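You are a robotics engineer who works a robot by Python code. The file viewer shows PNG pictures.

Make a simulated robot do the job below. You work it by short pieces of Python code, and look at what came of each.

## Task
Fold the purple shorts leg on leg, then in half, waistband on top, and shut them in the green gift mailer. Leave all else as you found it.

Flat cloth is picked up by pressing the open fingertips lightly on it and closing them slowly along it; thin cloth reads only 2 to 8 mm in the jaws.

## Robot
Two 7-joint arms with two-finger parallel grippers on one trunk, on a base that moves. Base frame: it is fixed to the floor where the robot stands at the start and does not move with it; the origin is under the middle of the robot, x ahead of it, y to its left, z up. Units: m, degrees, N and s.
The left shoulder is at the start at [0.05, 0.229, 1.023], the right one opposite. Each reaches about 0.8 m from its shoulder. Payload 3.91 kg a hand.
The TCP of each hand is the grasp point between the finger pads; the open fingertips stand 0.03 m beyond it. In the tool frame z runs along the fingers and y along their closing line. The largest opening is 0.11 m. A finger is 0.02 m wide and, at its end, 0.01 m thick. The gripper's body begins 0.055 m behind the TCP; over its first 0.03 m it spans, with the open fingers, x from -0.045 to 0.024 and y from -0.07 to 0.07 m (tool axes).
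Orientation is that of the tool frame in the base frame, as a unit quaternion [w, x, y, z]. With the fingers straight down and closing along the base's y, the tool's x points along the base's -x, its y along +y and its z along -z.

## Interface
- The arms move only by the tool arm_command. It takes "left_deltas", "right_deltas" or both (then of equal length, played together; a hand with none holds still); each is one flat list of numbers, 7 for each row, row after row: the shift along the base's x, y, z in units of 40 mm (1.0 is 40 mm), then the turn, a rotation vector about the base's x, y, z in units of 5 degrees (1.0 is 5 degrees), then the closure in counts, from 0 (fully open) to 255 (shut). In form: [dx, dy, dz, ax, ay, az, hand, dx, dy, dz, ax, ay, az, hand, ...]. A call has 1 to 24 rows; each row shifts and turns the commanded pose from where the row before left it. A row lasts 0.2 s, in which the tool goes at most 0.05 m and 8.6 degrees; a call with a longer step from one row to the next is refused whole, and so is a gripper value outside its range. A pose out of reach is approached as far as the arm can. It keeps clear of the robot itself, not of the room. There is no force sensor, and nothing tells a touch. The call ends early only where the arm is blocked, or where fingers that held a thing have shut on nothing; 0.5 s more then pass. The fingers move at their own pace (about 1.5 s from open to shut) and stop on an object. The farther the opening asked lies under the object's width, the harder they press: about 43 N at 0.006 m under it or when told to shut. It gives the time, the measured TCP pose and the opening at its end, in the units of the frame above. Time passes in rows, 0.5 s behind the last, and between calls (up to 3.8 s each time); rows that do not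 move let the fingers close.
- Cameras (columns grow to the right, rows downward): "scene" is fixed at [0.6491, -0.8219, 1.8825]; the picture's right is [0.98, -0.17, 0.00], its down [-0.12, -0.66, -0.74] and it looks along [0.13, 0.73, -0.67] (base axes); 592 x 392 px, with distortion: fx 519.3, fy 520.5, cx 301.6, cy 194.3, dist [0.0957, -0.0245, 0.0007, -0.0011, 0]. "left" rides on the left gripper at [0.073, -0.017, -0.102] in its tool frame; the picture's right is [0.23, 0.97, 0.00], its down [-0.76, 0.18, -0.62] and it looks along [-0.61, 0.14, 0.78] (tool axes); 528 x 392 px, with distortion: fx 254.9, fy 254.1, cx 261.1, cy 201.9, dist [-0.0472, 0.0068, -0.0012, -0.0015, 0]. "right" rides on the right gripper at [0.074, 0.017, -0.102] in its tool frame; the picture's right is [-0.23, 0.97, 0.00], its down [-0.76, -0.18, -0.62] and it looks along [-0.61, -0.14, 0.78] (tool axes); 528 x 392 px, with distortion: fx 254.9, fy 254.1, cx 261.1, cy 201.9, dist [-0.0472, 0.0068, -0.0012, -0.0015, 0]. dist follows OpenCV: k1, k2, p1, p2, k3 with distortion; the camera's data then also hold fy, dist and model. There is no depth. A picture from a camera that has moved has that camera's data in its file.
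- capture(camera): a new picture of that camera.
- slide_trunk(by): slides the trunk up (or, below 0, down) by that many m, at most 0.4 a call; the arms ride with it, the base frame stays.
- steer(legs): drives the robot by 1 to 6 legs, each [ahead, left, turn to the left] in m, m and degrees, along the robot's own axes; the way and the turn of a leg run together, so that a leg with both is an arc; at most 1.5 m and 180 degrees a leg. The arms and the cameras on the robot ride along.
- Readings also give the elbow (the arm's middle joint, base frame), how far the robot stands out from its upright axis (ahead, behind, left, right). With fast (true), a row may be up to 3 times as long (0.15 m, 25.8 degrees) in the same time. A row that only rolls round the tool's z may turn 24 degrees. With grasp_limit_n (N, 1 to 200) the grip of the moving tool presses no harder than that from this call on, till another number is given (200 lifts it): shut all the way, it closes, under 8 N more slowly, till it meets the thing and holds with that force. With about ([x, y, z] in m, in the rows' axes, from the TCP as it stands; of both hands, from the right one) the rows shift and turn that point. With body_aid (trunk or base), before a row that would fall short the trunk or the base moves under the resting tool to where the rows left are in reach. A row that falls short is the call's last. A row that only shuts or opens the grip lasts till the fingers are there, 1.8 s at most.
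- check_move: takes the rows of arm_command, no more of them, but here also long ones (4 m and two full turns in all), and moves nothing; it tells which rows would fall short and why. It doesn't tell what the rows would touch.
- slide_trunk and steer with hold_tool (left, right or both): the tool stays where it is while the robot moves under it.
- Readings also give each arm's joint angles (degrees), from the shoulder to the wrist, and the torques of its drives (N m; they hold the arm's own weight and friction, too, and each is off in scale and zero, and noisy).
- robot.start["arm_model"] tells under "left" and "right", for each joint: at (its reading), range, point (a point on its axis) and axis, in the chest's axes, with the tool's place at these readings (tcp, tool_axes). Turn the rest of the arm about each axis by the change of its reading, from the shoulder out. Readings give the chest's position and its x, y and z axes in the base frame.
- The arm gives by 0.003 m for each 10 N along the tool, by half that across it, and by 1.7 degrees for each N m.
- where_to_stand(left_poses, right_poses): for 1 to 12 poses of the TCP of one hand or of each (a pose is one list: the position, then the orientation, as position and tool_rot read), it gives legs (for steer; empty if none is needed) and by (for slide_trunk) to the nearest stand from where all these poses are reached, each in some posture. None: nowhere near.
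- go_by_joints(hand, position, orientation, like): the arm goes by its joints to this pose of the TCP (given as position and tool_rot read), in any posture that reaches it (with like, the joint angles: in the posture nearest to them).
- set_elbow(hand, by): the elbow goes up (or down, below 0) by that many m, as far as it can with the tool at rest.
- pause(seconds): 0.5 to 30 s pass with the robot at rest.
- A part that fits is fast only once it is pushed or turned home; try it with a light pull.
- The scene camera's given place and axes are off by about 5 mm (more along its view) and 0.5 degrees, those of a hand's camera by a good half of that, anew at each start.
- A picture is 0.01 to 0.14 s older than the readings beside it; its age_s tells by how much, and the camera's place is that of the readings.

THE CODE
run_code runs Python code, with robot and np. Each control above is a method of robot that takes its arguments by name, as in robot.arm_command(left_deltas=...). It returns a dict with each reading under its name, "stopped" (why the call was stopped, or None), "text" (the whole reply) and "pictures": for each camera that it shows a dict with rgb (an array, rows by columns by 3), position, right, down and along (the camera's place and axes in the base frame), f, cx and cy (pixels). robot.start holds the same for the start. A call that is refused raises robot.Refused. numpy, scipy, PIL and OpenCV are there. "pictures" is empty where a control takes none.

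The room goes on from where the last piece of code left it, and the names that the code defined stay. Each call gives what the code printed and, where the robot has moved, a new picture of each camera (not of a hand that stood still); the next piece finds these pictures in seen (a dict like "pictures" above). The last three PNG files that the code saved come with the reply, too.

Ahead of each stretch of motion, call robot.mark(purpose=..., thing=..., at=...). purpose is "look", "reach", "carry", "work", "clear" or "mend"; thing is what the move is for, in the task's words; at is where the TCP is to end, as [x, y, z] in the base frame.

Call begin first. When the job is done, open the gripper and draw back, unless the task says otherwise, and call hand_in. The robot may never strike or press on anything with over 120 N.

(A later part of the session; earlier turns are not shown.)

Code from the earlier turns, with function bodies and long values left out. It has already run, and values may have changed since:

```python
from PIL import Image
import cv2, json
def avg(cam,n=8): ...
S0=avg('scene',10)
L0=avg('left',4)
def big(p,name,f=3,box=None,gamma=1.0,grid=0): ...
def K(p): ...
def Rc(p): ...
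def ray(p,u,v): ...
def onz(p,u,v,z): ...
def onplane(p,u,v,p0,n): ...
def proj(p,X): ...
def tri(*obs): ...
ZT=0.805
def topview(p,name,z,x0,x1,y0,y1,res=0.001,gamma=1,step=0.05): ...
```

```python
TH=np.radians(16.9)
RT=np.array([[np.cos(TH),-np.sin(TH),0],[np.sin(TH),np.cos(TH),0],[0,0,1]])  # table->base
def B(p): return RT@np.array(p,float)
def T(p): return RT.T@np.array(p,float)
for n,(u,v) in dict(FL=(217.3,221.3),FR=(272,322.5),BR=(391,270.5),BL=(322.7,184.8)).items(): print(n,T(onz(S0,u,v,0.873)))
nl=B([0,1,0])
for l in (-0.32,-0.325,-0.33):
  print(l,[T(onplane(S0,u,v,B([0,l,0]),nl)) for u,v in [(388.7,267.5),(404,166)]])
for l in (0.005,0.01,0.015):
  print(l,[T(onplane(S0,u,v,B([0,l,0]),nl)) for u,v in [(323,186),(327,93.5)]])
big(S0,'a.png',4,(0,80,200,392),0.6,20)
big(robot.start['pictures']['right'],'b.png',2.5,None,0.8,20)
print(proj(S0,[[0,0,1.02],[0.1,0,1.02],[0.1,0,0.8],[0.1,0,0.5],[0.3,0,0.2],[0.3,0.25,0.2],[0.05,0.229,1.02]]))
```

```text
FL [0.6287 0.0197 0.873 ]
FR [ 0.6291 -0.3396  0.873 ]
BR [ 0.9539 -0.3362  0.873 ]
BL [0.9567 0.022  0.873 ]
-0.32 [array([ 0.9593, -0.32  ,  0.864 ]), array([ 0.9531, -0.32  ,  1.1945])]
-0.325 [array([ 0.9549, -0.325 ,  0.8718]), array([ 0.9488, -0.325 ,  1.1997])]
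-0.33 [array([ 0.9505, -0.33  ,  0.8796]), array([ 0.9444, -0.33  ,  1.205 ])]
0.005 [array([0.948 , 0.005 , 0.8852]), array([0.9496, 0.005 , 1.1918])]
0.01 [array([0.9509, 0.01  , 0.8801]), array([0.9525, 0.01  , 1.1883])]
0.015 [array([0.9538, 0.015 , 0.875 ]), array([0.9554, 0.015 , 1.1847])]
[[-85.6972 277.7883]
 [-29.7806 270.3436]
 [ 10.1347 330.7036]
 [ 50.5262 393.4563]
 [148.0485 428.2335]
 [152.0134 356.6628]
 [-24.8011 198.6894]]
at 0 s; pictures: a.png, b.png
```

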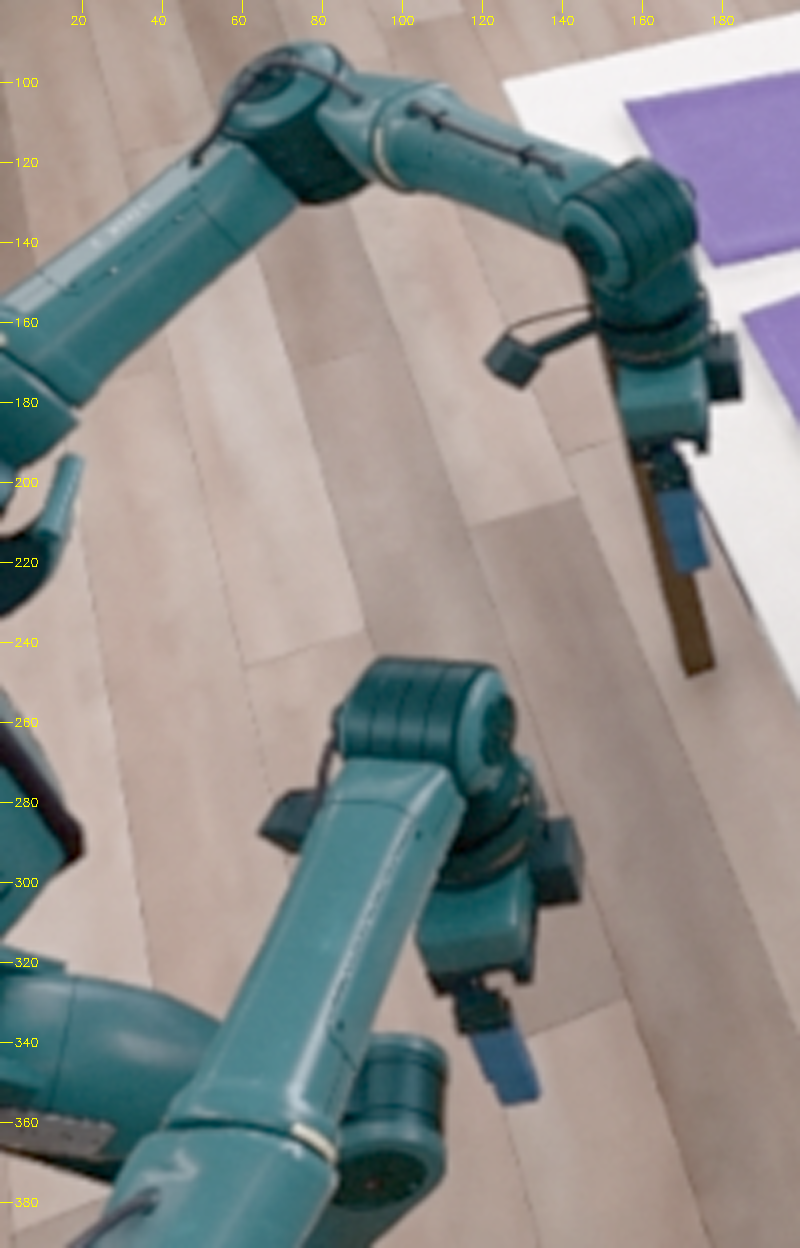

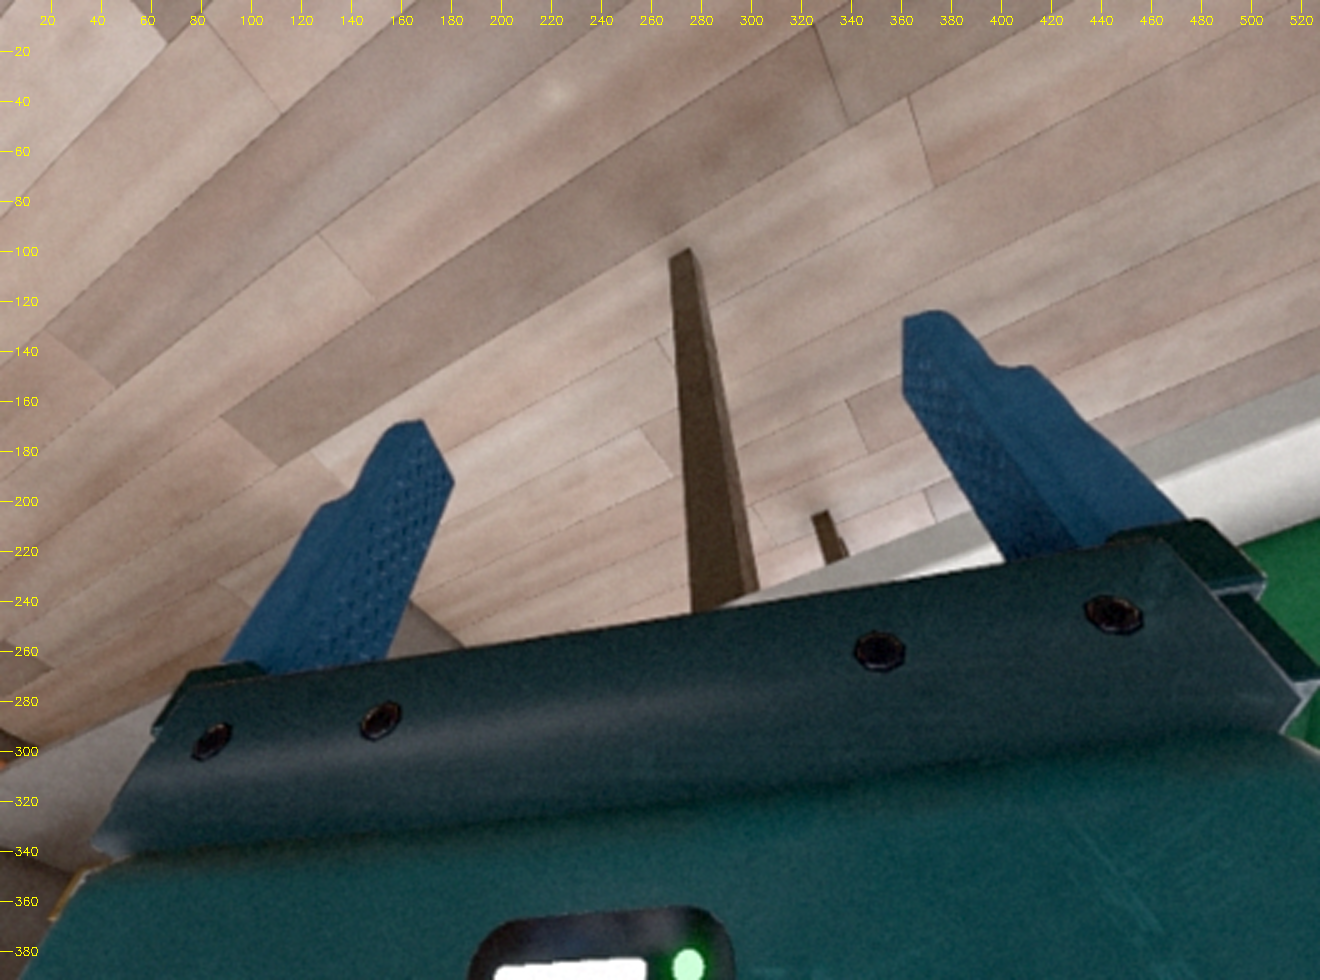

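```python
from scipy.spatial.transform import Rotation as Ro, Slerp
from scipy.optimize import least_squares
AM=robot.start['arm_model']
def rotm(ax,an):
    x,y,z=ax;Kk=np.array([[0,-z,y],[z,0,-x],[-y,x,0]]);return np.eye(3)+np.sin(an)*Kk+(1-np.cos(an))*Kk@Kk
def fk(h,q):
    m=AM[h];R=np.eye(3);t=np.zeros(3);pts=[]
    for i in range(7):
        p=np.array(m['point'][i]);ax=np.array(m['axis'][i]);ax=ax/np.linalg.norm(ax)
        pts.append(R@p+t)
        Ri=rotm(ax,np.radians(q[i]-m['at'][i]))
        t=R@(p-Ri@p)+t;R=R@Ri
    return R@np.array(m['tcp'])+t,R@np.array(m['tool_axes']).T,np.array(pts)
def Rz(d): return rotm([0,0,1],np.radians(d))
def Ry(d): return rotm([0,1,0],np.radians(d))
def Rx(d): return rotm([1,0,0],np.radians(d))
DOWN=np.diag([-1.,1,-1])
def ik(h,p,R,stand,q0=None,w=0.0003):
    # stand=(a,l,heading,chest z) in the table frame
    C=Rz(stand[2]);pc=C.T@(np.array(p)-np.array([stand[0],stand[1],stand[3]]));Rc_=C.T@R
    m=AM[h];q0=np.array(m['at'] if q0 is None else q0,float);rg=np.array(m['range'])
    q0=np.clip(q0,rg[:,0]+3.1,rg[:,1]-3.1)
    def f(q):
        P,Q,_=fk(h,q);return np.r_[(P-pc)*10,Ro.from_matrix(Q@Rc_.T).as_rotvec(),w*(q-q0)]
    r=least_squares(f,q0,bounds=(rg[:,0]+3,rg[:,1]-3),x_scale=50)
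    P,Q,pts=fk(h,r.x);o=np.array([stand[0],stand[1],stand[3]])
    return r.x,np.linalg.norm(r.fun[:6])/10,np.vstack([pts,P])@C.T+o
def segd(a,b,c,d):
    s=np.linspace(0,1,12)[:,None];A=a+(b-a)*s;Cc=c+(d-c)*s
    return np.linalg.norm(A[:,None]-Cc[None],axis=2).min()
def armd(P,Q):
    idx=[(1,3),(3,5),(5,7)]
    return min(segd(P[i],P[j],Q[k],Q[l]) for i,j in idx for k,l in idx)
# lid outline
pl=lambda u,v:T(onplane(S0,u,v,B([0.953,0,0]),B([1,0,0])))
for uv in [(388.7,267.5),(393,269),(398,267),(404,260),(412,247.5),(422,197),(405.5,171),(404,166),(407.5,146),(405.5,139),(401,133),(333,71.5),(329.5,72),(327.5,93),(315.3,90),(314.3,137),(316,157),(320,178),(322.7,184.8)]: print(uv,pl(*uv))
for stand,pl_,pr_ in [((0.36,0.55,25,1.05),(0.70,0.745,0.835),(1.09,0.635,0.835)),((0.36,0.25,25,1.05),(0.70,0.16,0.84),(1.09,0.27,0.84)),((0.36,0.5,30,1.05),(0.70,0.745,0.835),(1.09,0.635,0.835)),((0.36,0.25,35,1.05),(0.70,0.16,0.84),(1.09,0.27,0.84))]:
  for tilt in (20,35):
    ql,el,PL=ik('left',pl_,DOWN,stand);qr,er,PR=ik('right',pr_,Ry(-tilt)@DOWN,stand)
    print(stand,tilt,ql.round(),round(el,4),qr.round(),round(er,4),round(armd(PL,PR),3),PR[3])
```

```text
(388.7, 267.5) [ 0.953  -0.3271  0.8751]
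(393, 269) [ 0.953  -0.3434  0.887 ]
(398, 267) [ 0.953  -0.3593  0.9117]
(404, 260) [ 0.953  -0.3746  0.9533]
(412, 247.5) [ 0.953  -0.3915  1.0133]
(422, 197) [ 0.953  -0.3897  1.1642]
(405.5, 171) [ 0.953  -0.3274  1.1865]
(404, 166) [ 0.953  -0.3201  1.1946]
(407.5, 146) [ 0.953  -0.3202  1.2465]
(405.5, 139) [ 0.953  -0.3107  1.2576]
(401, 133) [ 0.953  -0.2942  1.2617]
(333, 71.5) [ 0.953  -0.0135  1.2606]
(329.5, 72) [0.953  0.0029 1.2512]
(327.5, 93) [0.953  0.0085 1.1903]
(315.3, 90) [0.953  0.0727 1.1644]
(314.3, 137) [0.953  0.0729 1.0137]
(316, 157) [0.953  0.0602 0.9512]
(320, 178) [0.953  0.0329 0.8924]
(322.7, 184.8) [0.953  0.0156 0.8795]
(0.36, 0.55, 25, 1.05) 20 [  97.   21. -102.  107.   94.  -79.   60.] 0.0 [  90.   16. -102.   38.  -96.   70. -130.] 0.0001 0.301 [0.8049 0.4325 1.0467]
(0.36, 0.55, 25, 1.05) 35 [  97.   21. -102.  107.   94.  -79.   60.] 0.0 [  91.   23. -106.   58. -114.   62. -109.] 0.0 0.293 [0.8111 0.3944 1.0515]
(0.36, 0.25, 25, 1.05) 20 [ 85. -20. -90.  85.  84. -83.  80.] 0.0163 [  92.   29. -101.   53.  -99.   70. -128.] 0.0 0.135 [0.8126 0.06   1.0542]
(0.36, 0.25, 25, 1.05) 35 [ 85. -20. -90.  85.  84. -83.  80.] 0.0163 [  92.   35. -104.   69. -117.   63. -110.] 0.0 0.152 [0.8107 0.0292 1.0543]
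(0.36, 0.5, 30, 1.05) 20 [  97.   22. -103.  103.   94.  -79.   49.] 0.0 [  90.   15. -102.   35.  -96.   70. -128.] 0.0001 0.307 [0.8127 0.4242 1.0457]
(0.36, 0.5, 30, 1.05) 35 [  97.   22. -103.  103.   94.  -79.   49.] 0.0 [  91.   22. -107.   55. -114.   64. -107.] 0.0 0.296 [0.8225 0.3868 1.0515]
(0.36, 0.25, 35, 1.05) 20 [ 81. -20. -90.  90.  80. -73.  74.] 0.0411 [  93.   49. -101.   69. -102.   71. -121.] 0.0 0.175 [0.8382 0.0375 1.0569]
(0.36, 0.25, 35, 1.05) 35 [ 81. -20. -90.  90.  80. -73.  74.] 0.0411 [  92.   53. -103.   82. -121.   66. -105.] 0.0 0.183 [0.8333 0.0145 1.053 ]
at 0 s; pictures: none, as the robot has not moved
```

```python
ST=dict(robot.start)
def upd(r):
    global ST
    ST={**ST,**{k:v for k,v in r.items() if k!='pictures'}}
    if r.get('stopped'): print('STOPPED',r['stopped'])
    return r
def stand():
    x,y,h=ST['robot x, y, heading'];p=T([x,y,0]);return (p[0],p[1],h-16.9,ST['chest position'][2])
def leg(a,l,hd,frm=None):
    s=frm or stand();d=Rz(-s[2])@np.array([a-s[0],l-s[1],0]);th=hd-s[2]
    k=np.sinc(np.radians(th)/2/np.pi);v=Rz(-th/2)@d/k
    return [float(v[0]),float(v[1]),float(th)]
def pose(h):
    w,x,y,z=ST[h+'_tool_rot'];return T(ST[h+'_position']),RT.T@Ro.from_quat([x,y,z,w]).as_matrix()
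def show():
    print('t',ST['time'],'stand',np.round(stand(),4),'out',ST['stands out'])
    for h in('left','right'):
        p,R=pose(h);print(h,p,'z',R[:,2].round(3),'y',R[:,1].round(3),'open',ST[h+'_opening'],'elb',T(ST[h+'_elbow']).round(3),'\n   q',ST[h+'_joint angles'],'tq',ST[h+'_joint torques'])
def mark(purpose,thing,at): robot.mark(purpose=purpose,thing=thing,at=[float(v) for v in B(at)])
mark('reach','purple shorts',(0.70,0.745,0.835))
r=upd(robot.steer(legs=[leg(0.22,0.46,20)]));print(r['text']);show()
```

```text
time: 4.7
left_position: [0.352, 0.9627, 0.9784]
left_tool_rot: [0.004, -0.312, 0.95, -0.003]
left_opening: 0.1101
left_joint angles: [113.8, 41.1, -97.9, 89.5, 107.9, -97.5, 48.5]
left_joint torques: [12.36, -2.6, 4.77, -1.17, 0.13, -0.07, 0.18]
left_elbow: [0.0569, 1.008, 1.12]
right_position: [0.4743, 0.6428, 0.9391]
right_tool_rot: [0.005, -0.31, 0.951, 0.0]
right_opening: 0.1101
right_joint angles: [104.8, 37.9, -87.5, 111.3, -75.3, 96.6, -105.5]
right_joint torques: [12.35, -0.39, 4.9, -1.05, 0.13, -0.08, -0.03]
right_elbow: [0.5589, 0.3579, 1.0898]
trunk travel left (down, up): [-0.243, 0.26]
robot x, y, heading: [0.0802, 0.5098, 35.9]
stands out: [0.54, 0.3, 0.48, 0.46]
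chest position: [0.0804, 0.5069, 1.0232]
chest axes: [[0.8067, 0.591, 0.0002], [-0.591, 0.8067, 0.0002], [-0.0001, -0.0003, 1.0]]
t 4.7 stand [ 0.2249  0.4645 19.      1.0232] out [0.54, 0.3, 0.48, 0.46]
left [0.6167 0.8188 0.9784] z [ 0.008 -0.006 -1.   ] y [-0.333  0.943 -0.008] open 0.1101 elb [0.347 0.948 1.12 ] 
   q [113.8, 41.1, -97.9, 89.5, 107.9, -97.5, 48.5] tq [12.36, -2.6, 4.77, -1.17, 0.13, -0.07, 0.18]
right [0.6407 0.4772 0.9391] z [ 0.01  0.   -1.  ] y [-0.329  0.944 -0.003] open 0.1101 elb [0.639 0.18  1.09 ] 
   q [104.8, 37.9, -87.5, 111.3, -75.3, 96.6, -105.5] tq [12.35, -0.39, 4.9, -1.05, 0.13, -0.08, -0.03]
at 5 s; pictures: scene, right, left
```

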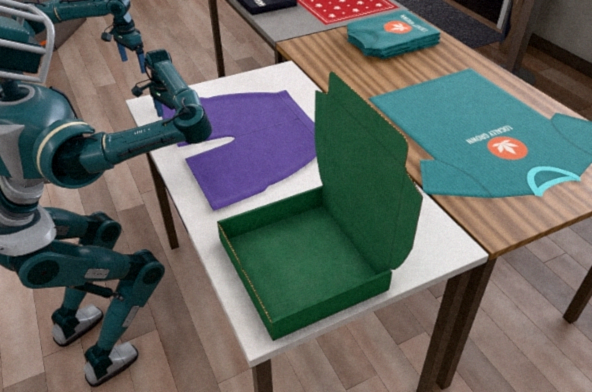

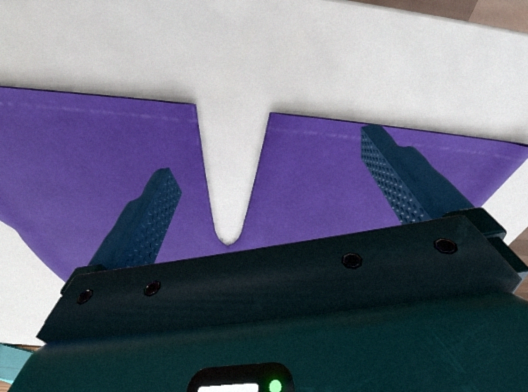

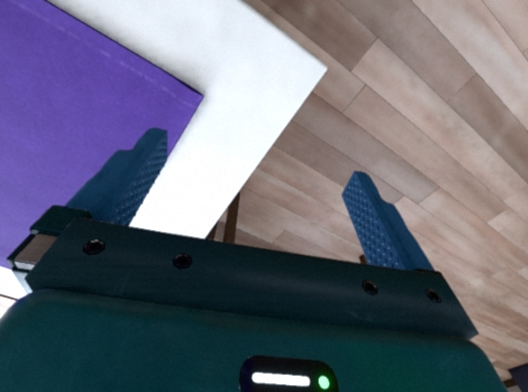

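```python
S1=avg('scene',6);L1=avg('left',3);R1=avg('right',3)
def overlay(p,pts,name,f=4,box=None,gamma=0.7):
    big(p,name,f,box,gamma,20);im=np.array(Image.open(name));b=box or (0,0)
    for X in pts:
        X=np.atleast_2d(np.array(X,float));uv=proj(p,X@RT.T);uv=((uv-np.array(b[:2])+.5)*f).astype(int)
        if len(uv)==1: cv2.circle(im,tuple(map(int,uv[0])),4,(255,0,0),1)
        else: cv2.polylines(im,[uv.reshape(-1,1,2).astype(np.int32)],False,(255,0,0),1)
    Image.fromarray(im).save(name)
s=stand();C=Rz(s[2]);o=np.array([s[0],s[1],0])
circ=lambda r,z:[o+[r*np.cos(t),r*np.sin(t),z] for t in np.linspace(0,6.29,40)]
overlay(S1,[circ(0.15,0.8),[o+C@[0.15,0,z] for z in (0.3,1.2)],[o+C@[0,0,z] for z in (0.0,1.2)]],'a.png',4,(0,40,240,392))
big(R1,'b.png',3,(0,0,528,300),1,20);big(L1,'c.png',3,(0,0,528,300),1,20)
```

```text
at 5 s; pictures: a.png, b.png, c.png
```

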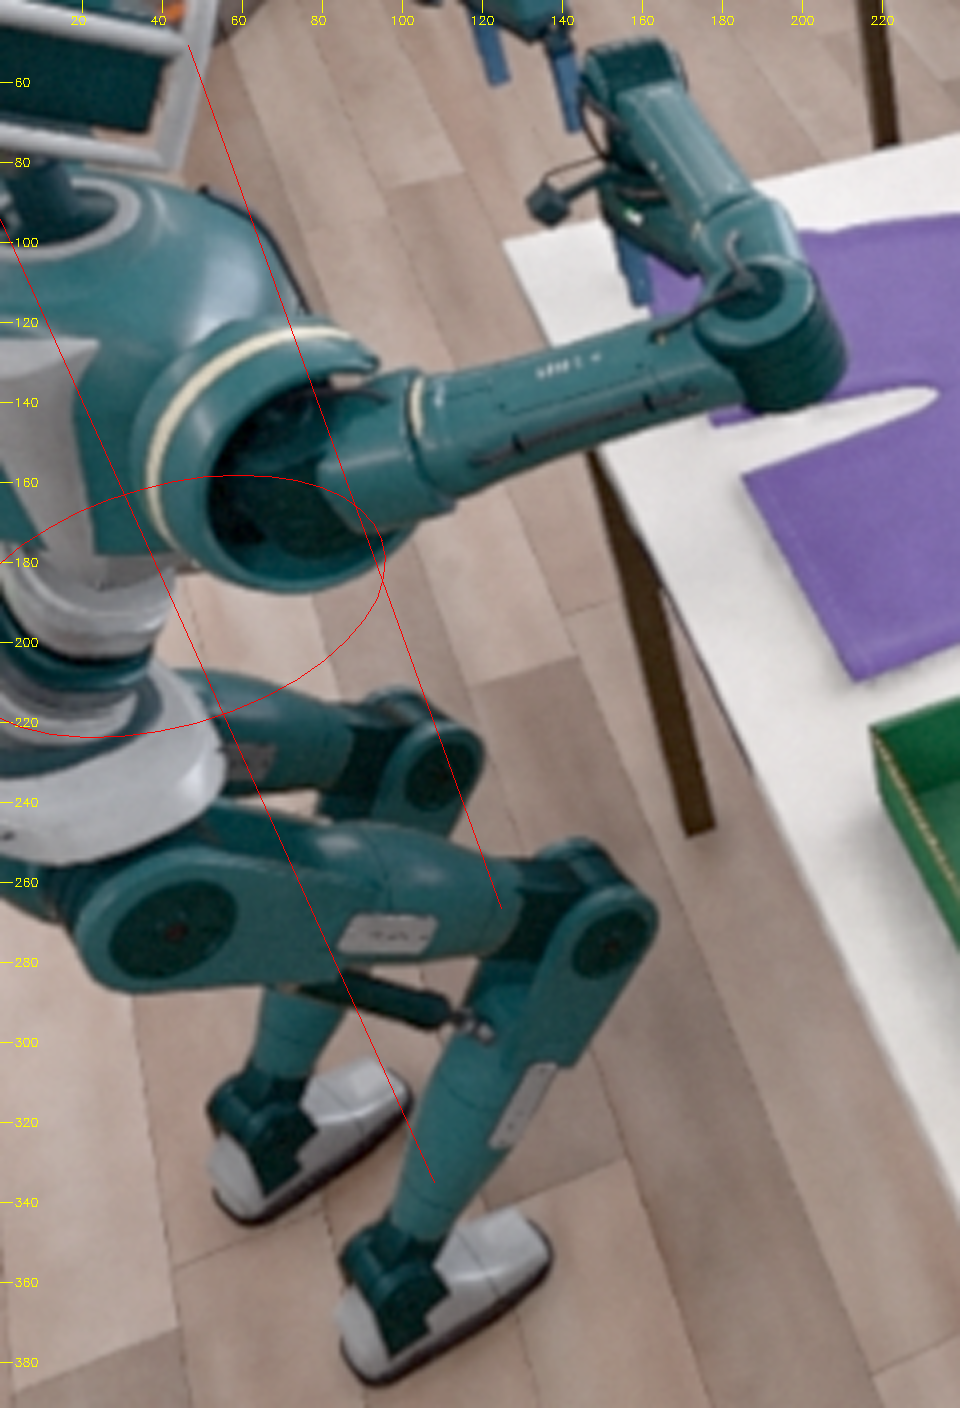

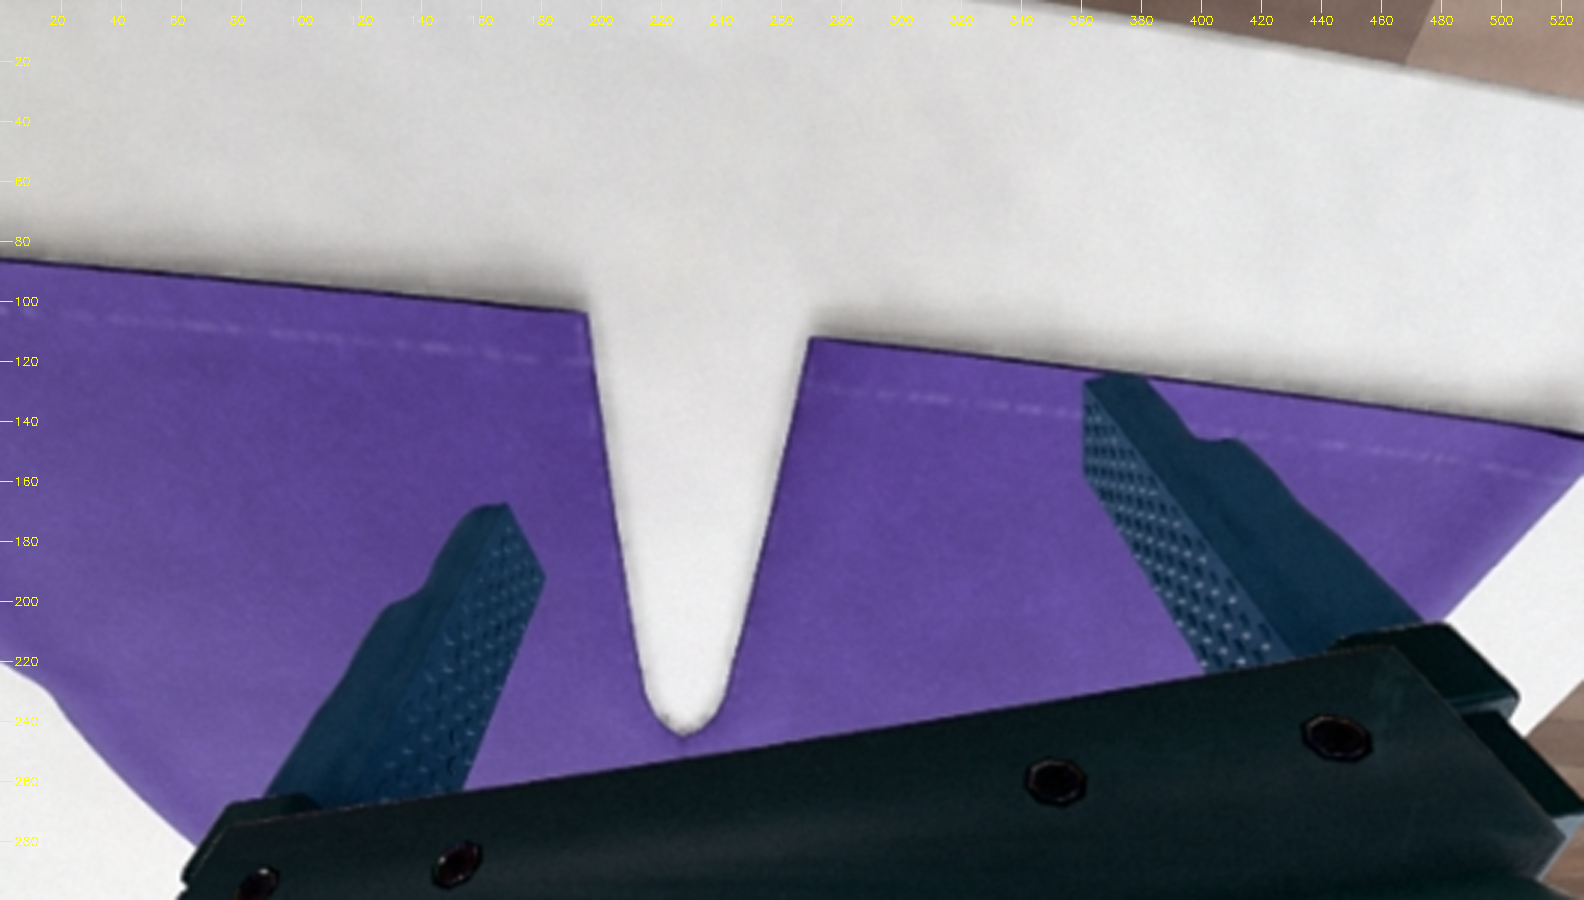

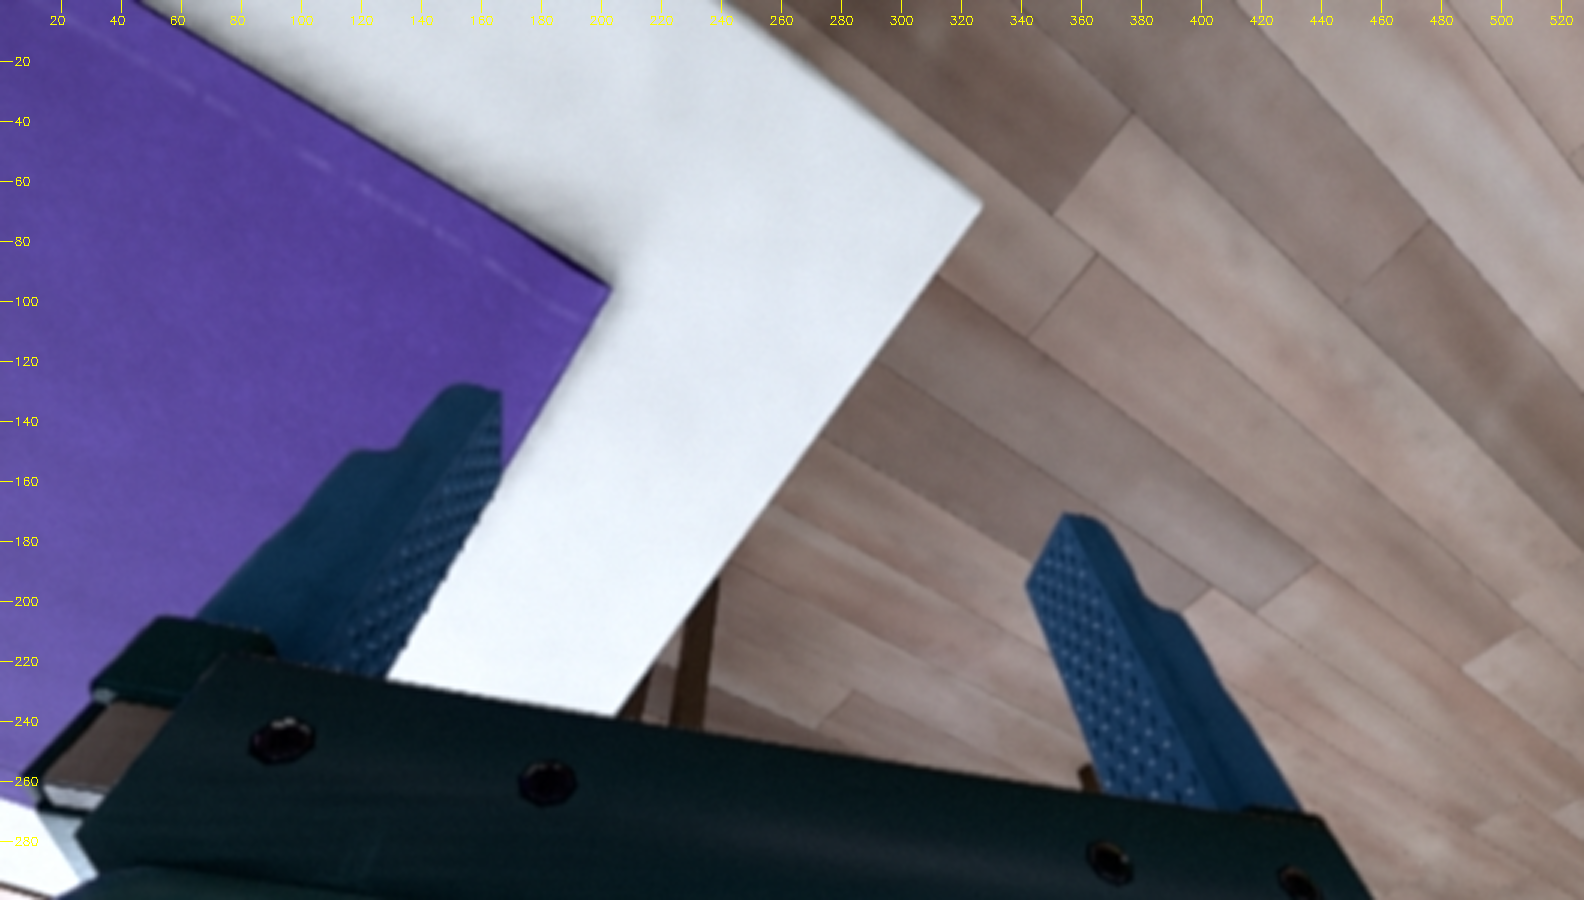

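```python
def trit(*o):
    X,e=tri(*o);return T(X),e
print('crotch',trit((S0,234.3,138),(L0,490.5,261.8),(R1,227,244.7)))
print('hemLo',trit((S0,155.3,104.8),(L1,203.5,95.5)))
print('tFL',trit((S0,125.5,99.5),(L1,327.5,68)))
print('hemRi',trit((S0,185,158.3),(R1,195.3,103.7)))
print('hemLi',trit((S0,178.3,146.2),(R1,269.5,111.7)))
print('waistL',trit((S0,285.3,89.5),(L0,508,333)))
for z in (0.800,0.805,0.81):
    print(z,'crotch',T(onz(S0,234.3,138,z)),T(onz(L0,490.5,261.8,z)),T(onz(R1,227,244.7,z)))
# outline of the shorts from the scene camera
def purple(p):
    a=p['rgb'].astype(int);return ((a[...,2]-a[...,1]>35)&(a[...,0]-a[...,1]>2)).astype(np.uint8)
def topT(p,name,z,a0=0.53,a1=1.28,l0=-0.4,l1=0.9,res=0.001,gamma=1,step=0.05,save=True):
    q=dict(p)
    for k in('position','right','down','along'): q[k]=T(p[k])
    topview(q,name,z,a0,a1,l0,l1,res,gamma,step)
topT(S0,'a.png',0.807,0.55,1.2,0.05,0.87,0.0006)
topT(R1,'b.png',0.807,0.55,1.2,0.05,0.87,0.0006)
```

```text
crotch (array([0.8403, 0.4516, 0.8003]), [0.0004, 0.0005, 0.0003])
hemLo (array([0.6514, 0.7683, 0.8066]), [0.0001, 0.0001])
tFL (array([0.5623, 0.8609, 0.8016]), [0.0005, 0.0005])
hemRi (array([0.6504, 0.4177, 0.7996]), [0.0024, 0.0024])
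hemLi (array([0.6496, 0.4871, 0.803 ]), [0.0025, 0.0025])
waistL (array([1.1305, 0.6426, 0.811 ]), [0.0012, 0.0012])
0.8 crotch [0.8405 0.4514 0.8   ] [0.8413 0.4529 0.8   ] [0.8403 0.4515 0.8   ]
0.805 crotch [0.8384 0.4448 0.805 ] [0.8344 0.446  0.805 ] [0.8345 0.4519 0.805 ]
0.81 crotch [0.8363 0.4382 0.81  ] [0.8274 0.439  0.81  ] [0.8287 0.4523 0.81  ]
at 5 s; pictures: a.png, b.png
```

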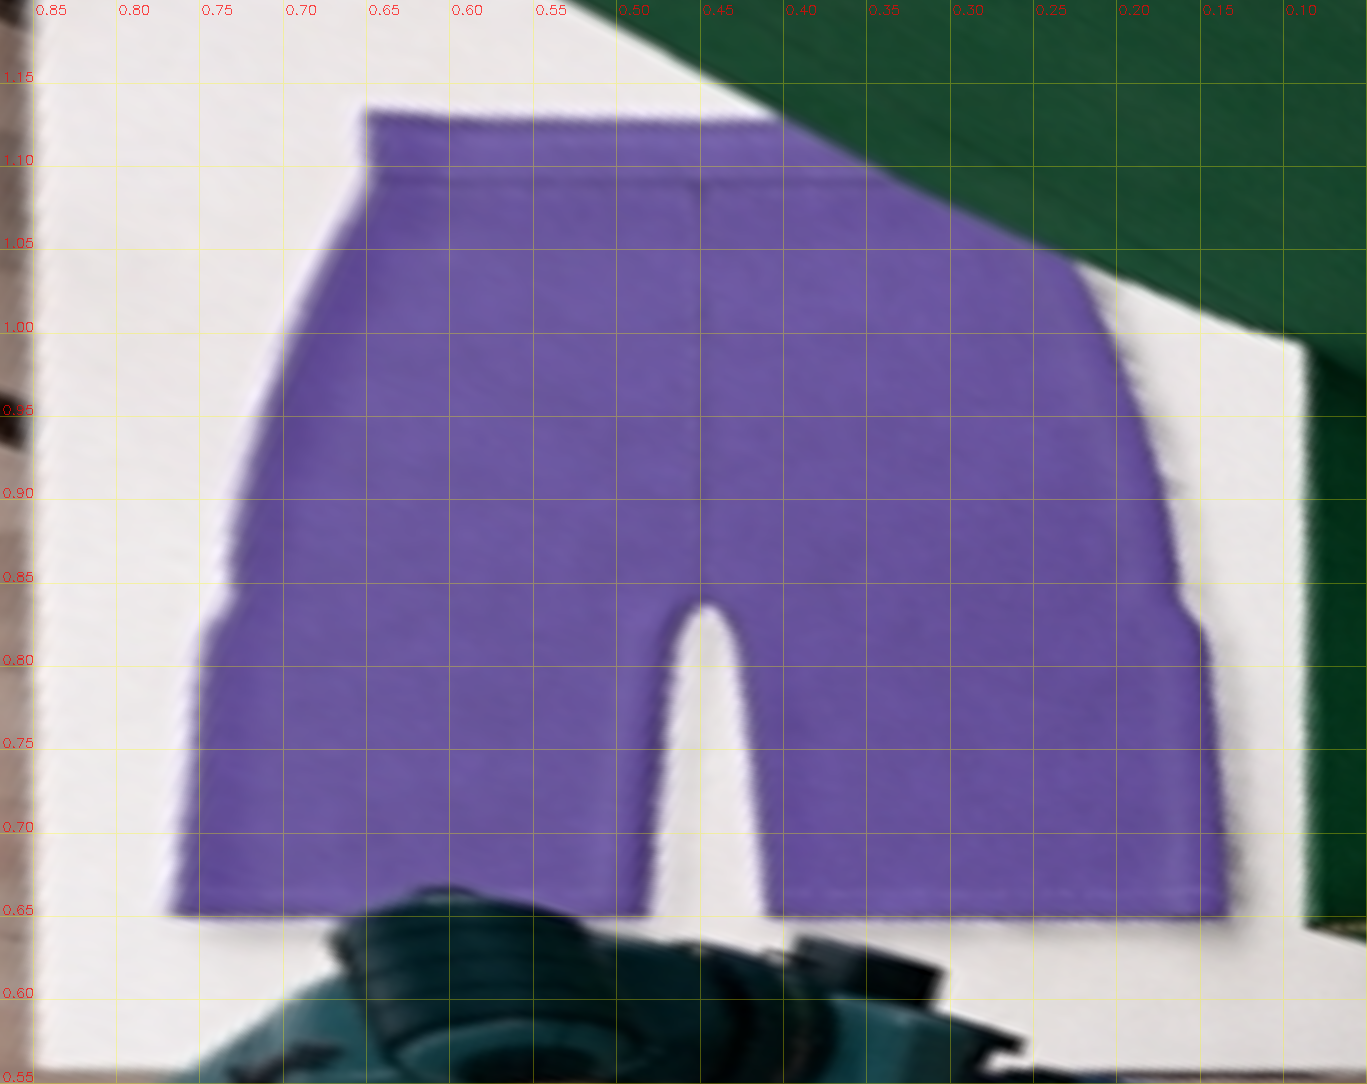

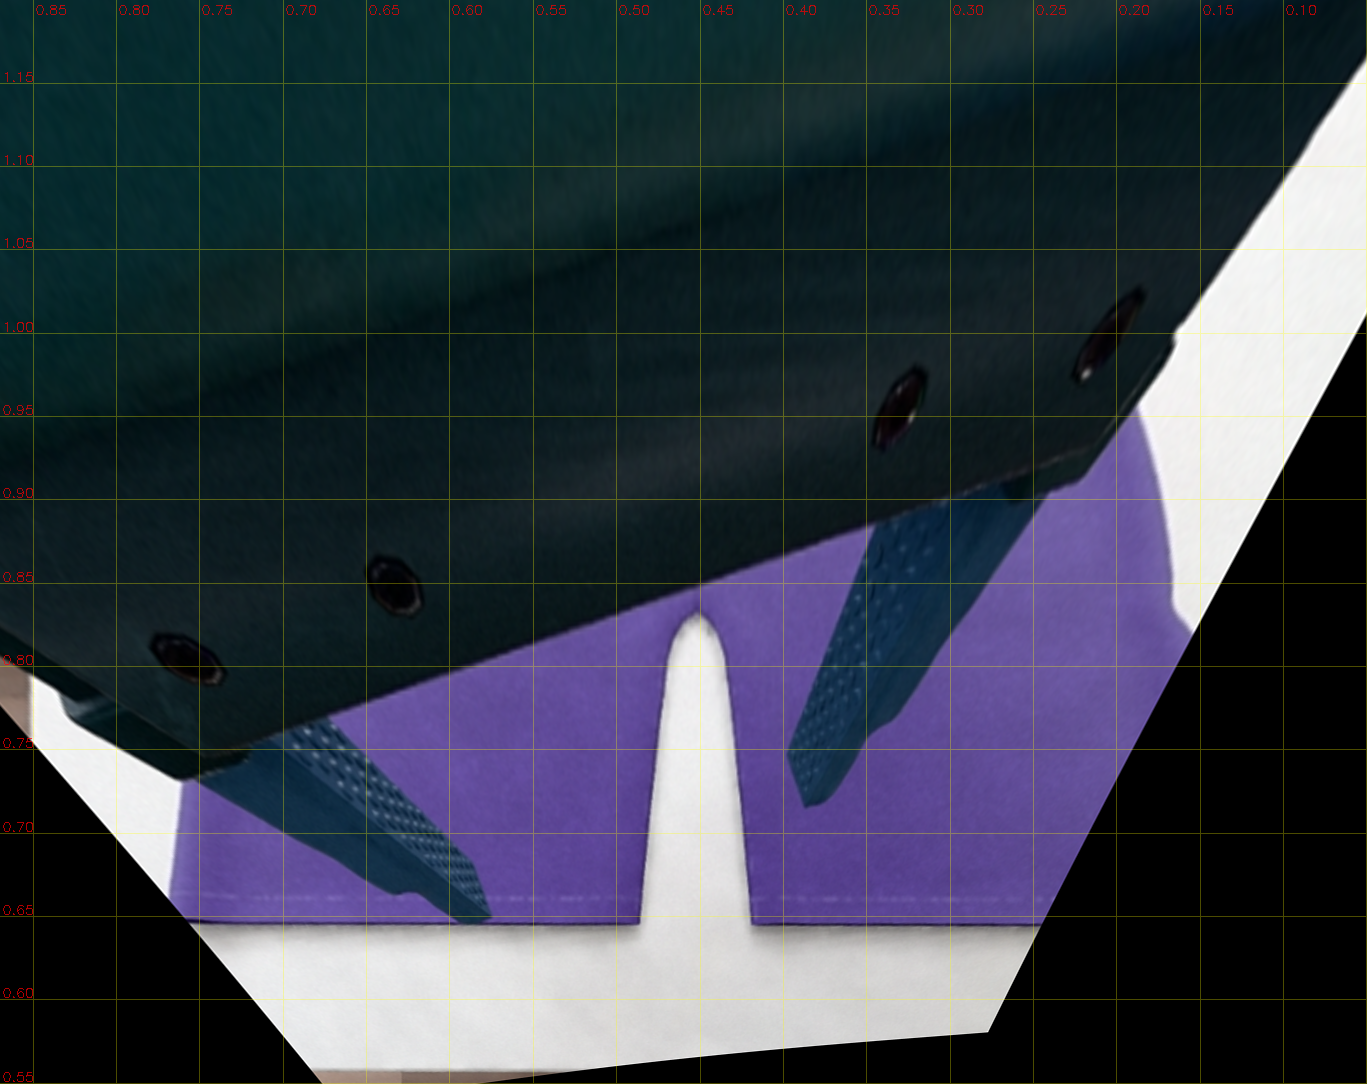

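```python
s=stand();C=Rz(s[2]);o=np.array([s[0],s[1],0])
rel=lambda X:C.T@(T(X)-o)
print('leg foot',T(onz(S1,171,248.5,0)),T(onz(S1,178,246,0)))
print('leg R',trit((L0,420/2.5,150/2.5),(robot.start['pictures']['right'],272,100)))
print('toes',rel(onz(S1,137,353,0.02)),rel(onz(S1,102,314,0.02)),'heels',rel(onz(S1,92,385,0)),rel(onz(S1,60,345,0)))
for y in(-0.15,-0.18,-0.21):
    pp=B(o+C@[0,y,0]);n=B(C@[0,1,0])
    print(y,'knee',rel(onplane(S1,152,275,pp,n)),rel(onplane(S1,163,270,pp,n)),'hip',rel(onplane(S1,43,272,pp,n)))
for y in(0.05,0.08,0.11):
    pp=B(o+C@[0,y,0]);print(y,'Lknee',rel(onplane(S1,110,231,pp,n)))
pp=B(o);print('pelvis',rel(onplane(S1,55,225,pp,n)),'belly',rel(onplane(S1,43,190,pp,n)),'chest',rel(onplane(S1,76,116,pp,n)))
def evalp(stand,pl_,Rl,pr_,Rr):
    ql,el,PL=ik('left',pl_,Rl,stand);qr,er,PR=ik('right',pr_,Rr,stand)
    print(stand,ql.round(),round(el,4),qr.round(),round(er,4),'d',round(armd(PL,PR),3),'Relb',PR[3].round(2),'Rwr',PR[5].round(2),'Lelb',PL[3].round(2))
for st in [(0.40,0.48,15,1.05),(0.42,0.48,15,1.05),(0.42,0.46,20,1.05),(0.44,0.5,10,1.05)]:
    evalp(st,(0.695,0.75,0.83),DOWN,(1.075,0.635,0.83),Ry(-25)@DOWN)
for st in [(0.40,0.2,15,1.05),(0.42,0.15,15,1.05),(0.42,0.12,20,1.05),(0.44,0.2,10,1.05),(0.42,0.15,0,1.05)]:
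    evalp(st,(0.695,0.15,0.84),Rx(20)@DOWN,(1.075,0.26,0.84),Rx(20)@Ry(-25)@DOWN)
```

```text
leg foot [0.5826 0.8072 0.    ] [0.6169 0.8076 0.    ]
leg R (array([ 0.6044, -0.3311, -0.0739]), [0.0085, 0.0085])
toes [ 0.0318 -0.1686  0.02  ] [0.0317 0.0937 0.02  ] heels [-0.1507 -0.1483  0.    ] [-0.1519  0.0979  0.    ]
-0.15 knee [ 0.1828 -0.15    0.3478] [ 0.2283 -0.15    0.3364] hip [-0.1269 -0.15    0.6423]
-0.18 knee [ 0.1708 -0.18    0.3843] [ 0.2153 -0.18    0.3731] hip [-0.1315 -0.18    0.6718]
-0.21 knee [ 0.1589 -0.21    0.4208] [ 0.2023 -0.21    0.4099] hip [-0.1361 -0.21    0.7012]
0.05 Lknee [0.1588 0.05   0.4562]
0.08 Lknee [0.1687 0.08   0.4269]
0.11 Lknee [0.1785 0.11   0.3977]
pelvis [-0.0126  0.      0.6509] belly [-0.0022  0.      0.7963] chest [0.1642 0.     0.9866]
(0.4, 0.48, 15, 1.05) [  99.   52. -107.  127.   89.  -79.   59.] 0.0 [  88.  -13. -105.   18.  -96.   66. -129.] 0.0005 d 0.286 Relb [0.77 0.43 1.03] Rwr [0.99 0.63 1.  ] Lelb [0.53 0.99 1.08]
(0.42, 0.48, 15, 1.05) [  99.   54. -107.  131.   88.  -79.   61.] 0.0 [  90.   -6. -105.   35. -100.   68. -119.] 0.0001 d 0.307 Relb [0.81 0.4  1.04] Rwr [0.99 0.63 1.  ] Lelb [0.53 1.   1.08]
(0.42, 0.46, 20, 1.05) [  99.   51. -107.  126.   89.  -79.   54.] 0.0 [  90.   -0. -105.   41. -101.   69. -114.] 0.0001 d 0.313 Relb [0.83 0.39 1.05] Rwr [0.99 0.63 1.  ] Lelb [0.51 0.98 1.08]
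(0.44, 0.5, 10, 1.05) [ 100.   60. -108.  140.   86.  -80.   69.] 0.0 [  90.   -8. -105.   41. -101.   68. -116.] 0.0001 d 0.31 Relb [0.82 0.4  1.05] Rwr [0.99 0.63 1.  ] Lelb [0.57 1.02 1.07]
(0.4, 0.2, 15, 1.05) [  85.  -20.  -92.   89.   86. -109.   94.] 0.0006 [  88.   24.  -95.   66. -103.   54. -113.] 0.0 d 0.115 Relb [ 0.82 -0.04  1.04] Rwr [0.99 0.2  1.  ] Lelb [0.69 0.39 1.02]
(0.42, 0.15, 15, 1.05) [ 104.  -14. -104.  102.  103.  -90.   97.] 0.0 [  88.   18.  -96.   65. -105.   55. -107.] 0.0 d 0.142 Relb [ 0.84 -0.05  1.04] Rwr [0.99 0.2  1.  ] Lelb [0.71 0.37 1.12]
(0.42, 0.12, 20, 1.05) [ 104.  -13. -104.  104.  101.  -90.   93.] 0.0 [  88.   21.  -96.   67. -107.   56. -103.] 0.0 d 0.158 Relb [ 0.86 -0.06  1.04] Rwr [0.99 0.2  1.  ] Lelb [0.69 0.37 1.12]
(0.44, 0.2, 10, 1.05) [ 105.  -19. -104.   99.  107.  -89.  103.] 0.0 [  88.   20.  -95.   72. -106.   56. -108.] 0.0 d 0.123 Relb [ 0.84 -0.05  1.04] Rwr [0.99 0.2  1.  ] Lelb [0.74 0.36 1.12]
(0.42, 0.15, 0, 1.05) [ 104.   -1. -106.  113.  104.  -88.  108.] 0.0 [  87.  -12.  -96.   33.  -93.   53. -129.] 0.0001 d 0.099 Relb [0.77 0.   1.03] Rwr [0.99 0.2  1.  ] Lelb [0.77 0.36 1.12]
at 5 s; pictures: none, as the robot has not moved
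```

```python
from scipy.interpolate import PchipInterpolator
GR={'left':0,'right':0}
def cnt(op): return float(np.clip(255*(1-op/0.11),0,255))
def path(h,wps,start=None):
    # wps: list of (row index, pos, R, grip counts); smooth through them
    p0,R0=start or pose(h);ts=[0]+[w[0] for w in wps]
    P=np.array([p0]+[np.array(w[1],float) for w in wps]);Rs=[R0]+[w[2] for w in wps];G=[GR[h]]+[w[3] for w in wps]
    n=ts[-1];t=np.arange(n+1)
    Pt=PchipInterpolator(ts,P)(t) if len(ts)>2 else P[0]+(P[1]-P[0])*(t/n)[:,None]
    Rt=Slerp(ts,Ro.from_matrix(np.array(Rs)))(t).as_matrix();Gt=np.interp(t,ts,G)
    return Pt,Rt,Gt
def rows(Pt,Rt,Gt):
    out=[]
    for i in range(1,len(Pt)):
        d=B(Pt[i]-Pt[i-1])/0.04;rv=B(Ro.from_matrix(Rt[i]@Rt[i-1].T).as_rotvec(degrees=True))/5
        out+=[*map(float,d),*map(float,rv),float(round(Gt[i]))]
    return out
LAST={}
def play(tr,check=False,**kw):
    a={h+'_deltas':rows(*v) for h,v in tr.items()}
    for h,v in a.items():
        m=np.array(v).reshape(-1,7)
        if check: print(h,'max step',np.linalg.norm(m[:,:3],axis=1).max()*.04,np.linalg.norm(m[:,3:6],axis=1).max()*5)
    if check:
        r=robot.check_move(**a);print(r['text']);return r
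    r=upd(robot.arm_command(**a,**kw))
    for h,v in tr.items():
        GR[h]=float(round(v[2][-1]));LAST[h]=(v[0][-1],v[1][-1]);p,R=pose(h)
        print(h,'at',p,'err mm',((p-v[0][-1])*1000).round(1),'deg',Ro.from_matrix(R@v[1][-1].T).as_rotvec(degrees=True).round(1),'open',ST[h+'_opening'],'tq',ST[h+'_joint torques'])
    return r
def move(left=None,right=None,check=False,start={},**kw):
    tr={h:path(h,w,start.get(h)) for h,w in(('left',left),('right',right)) if w}
    return play(tr,check,**kw)
r=upd(robot.steer(legs=[leg(0.41,0.50,15)]));show()
RR=Ry(-30)@DOWN
g=cnt(0.048)
Lw=[(6,(0.72,0.76,0.92),Rz(3)@DOWN,g*.7),(10,(0.695,0.735,0.865),DOWN,g)]
Rw=[(6,(1.01,0.585,0.92),Rz(4)@Ry(-22)@DOWN,g*.7),(10,(1.075,0.622,0.865),RR,g)]
move(Lw,Rw,check=True);
```

```text
t 6.4 stand [ 0.4068  0.4995 15.      1.0233] out [0.54, 0.3, 0.48, 0.46]
left [0.8268 0.8281 0.9778] z [ 0.008 -0.006 -1.   ] y [-0.265  0.964 -0.008] open 0.1101 elb [0.567 0.975 1.12 ] 
   q [113.8, 41.1, -98.0, 89.5, 107.9, -97.5, 48.5] tq [12.27, -1.91, 4.92, -1.14, 0.14, 0.0, 0.15]
right [0.8267 0.4856 0.9388] z [ 0.01 -0.   -1.  ] y [-0.261  0.965 -0.003] open 0.1101 elb [0.805 0.188 1.09 ] 
   q [104.8, 37.9, -87.5, 111.3, -75.3, 96.6, -105.5] tq [13.14, -0.76, 4.75, -1.08, 0.05, 0.03, -0.02]
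left_deltas max step 0.028674218556778486 2.063601775296087
right_deltas max step 0.04298141228155004 4.02162216794335
every row is in reach
at 6 s; pictures: scene, right, left
```

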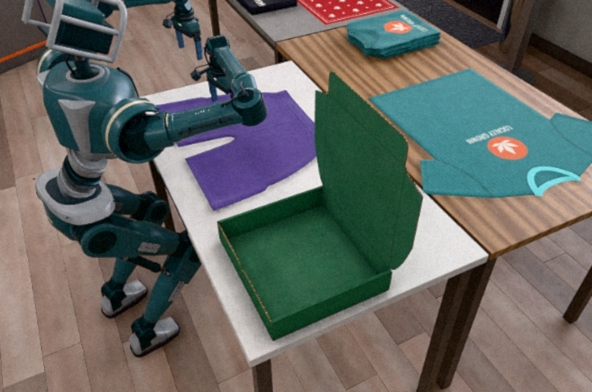

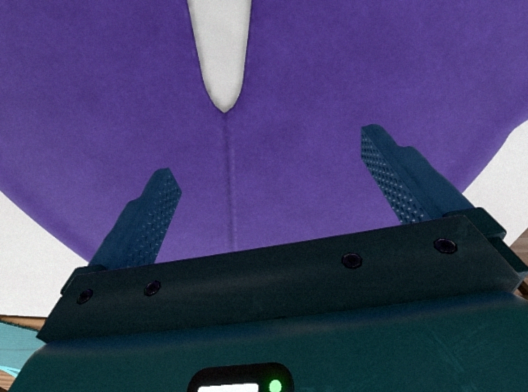

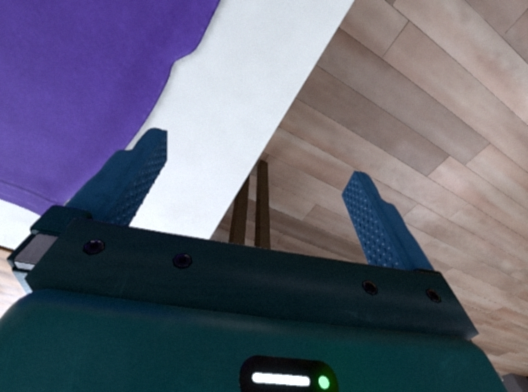

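```python
L2=avg('left',2);R2=avg('right',2)
print('crotch',trit((R1,227,244.7),(R2,225.5,112.5)))
mark('reach','purple shorts',(0.695,0.735,0.83))
move(Lw,Rw);show()
L3=avg('left',3);R3=avg('right',3)
big(L3,'a.png',2.5,(0,0,528,300),1,20);big(R3,'b.png',2.5,(0,0,528,300),1,20)
```

```text
crotch (array([0.8356, 0.4527, 0.8039]), [0.0009, 0.0009])
left at [0.6953 0.735  0.8646] err mm [ 0.3  0.  -0.4] deg [0.1 0.1 0.1] open 0.0477 tq [9.05, -1.76, 3.99, -0.63, 0.2, 0.09, 0.11]
right at [1.0754 0.6216 0.8648] err mm [ 0.4 -0.4 -0.2] deg [-0.2  0.2  0.2] open 0.048 tq [18.32, 0.47, 3.64, -0.64, -0.29, -0.07, -0.02]
t 8.9 stand [ 0.4123  0.5007 15.2     1.0227] out [0.7, 0.3, 0.51, 0.3]
left [0.6953 0.735  0.8646] z [-0.002  0.002 -1.   ] y [-0.002  1.     0.002] open 0.0477 elb [0.552 0.997 1.086] 
   q [107.3, 47.1, -102.0, 129.0, 99.8, -83.5, 65.1] tq [9.05, -1.76, 3.99, -0.63, 0.2, 0.09, 0.11]
right [1.0754 0.6216 0.8648] z [ 0.498 -0.001 -0.867] y [-0.003  1.    -0.003] open 0.048 elb [0.82  0.369 1.044] 
   q [94.5, 4.6, -98.4, 51.1, -108.5, 73.2, -114.2] tq [18.32, 0.47, 3.64, -0.64, -0.29, -0.07, -0.02]
at 9 s; pictures: scene, right, left, a.png, b.png
```

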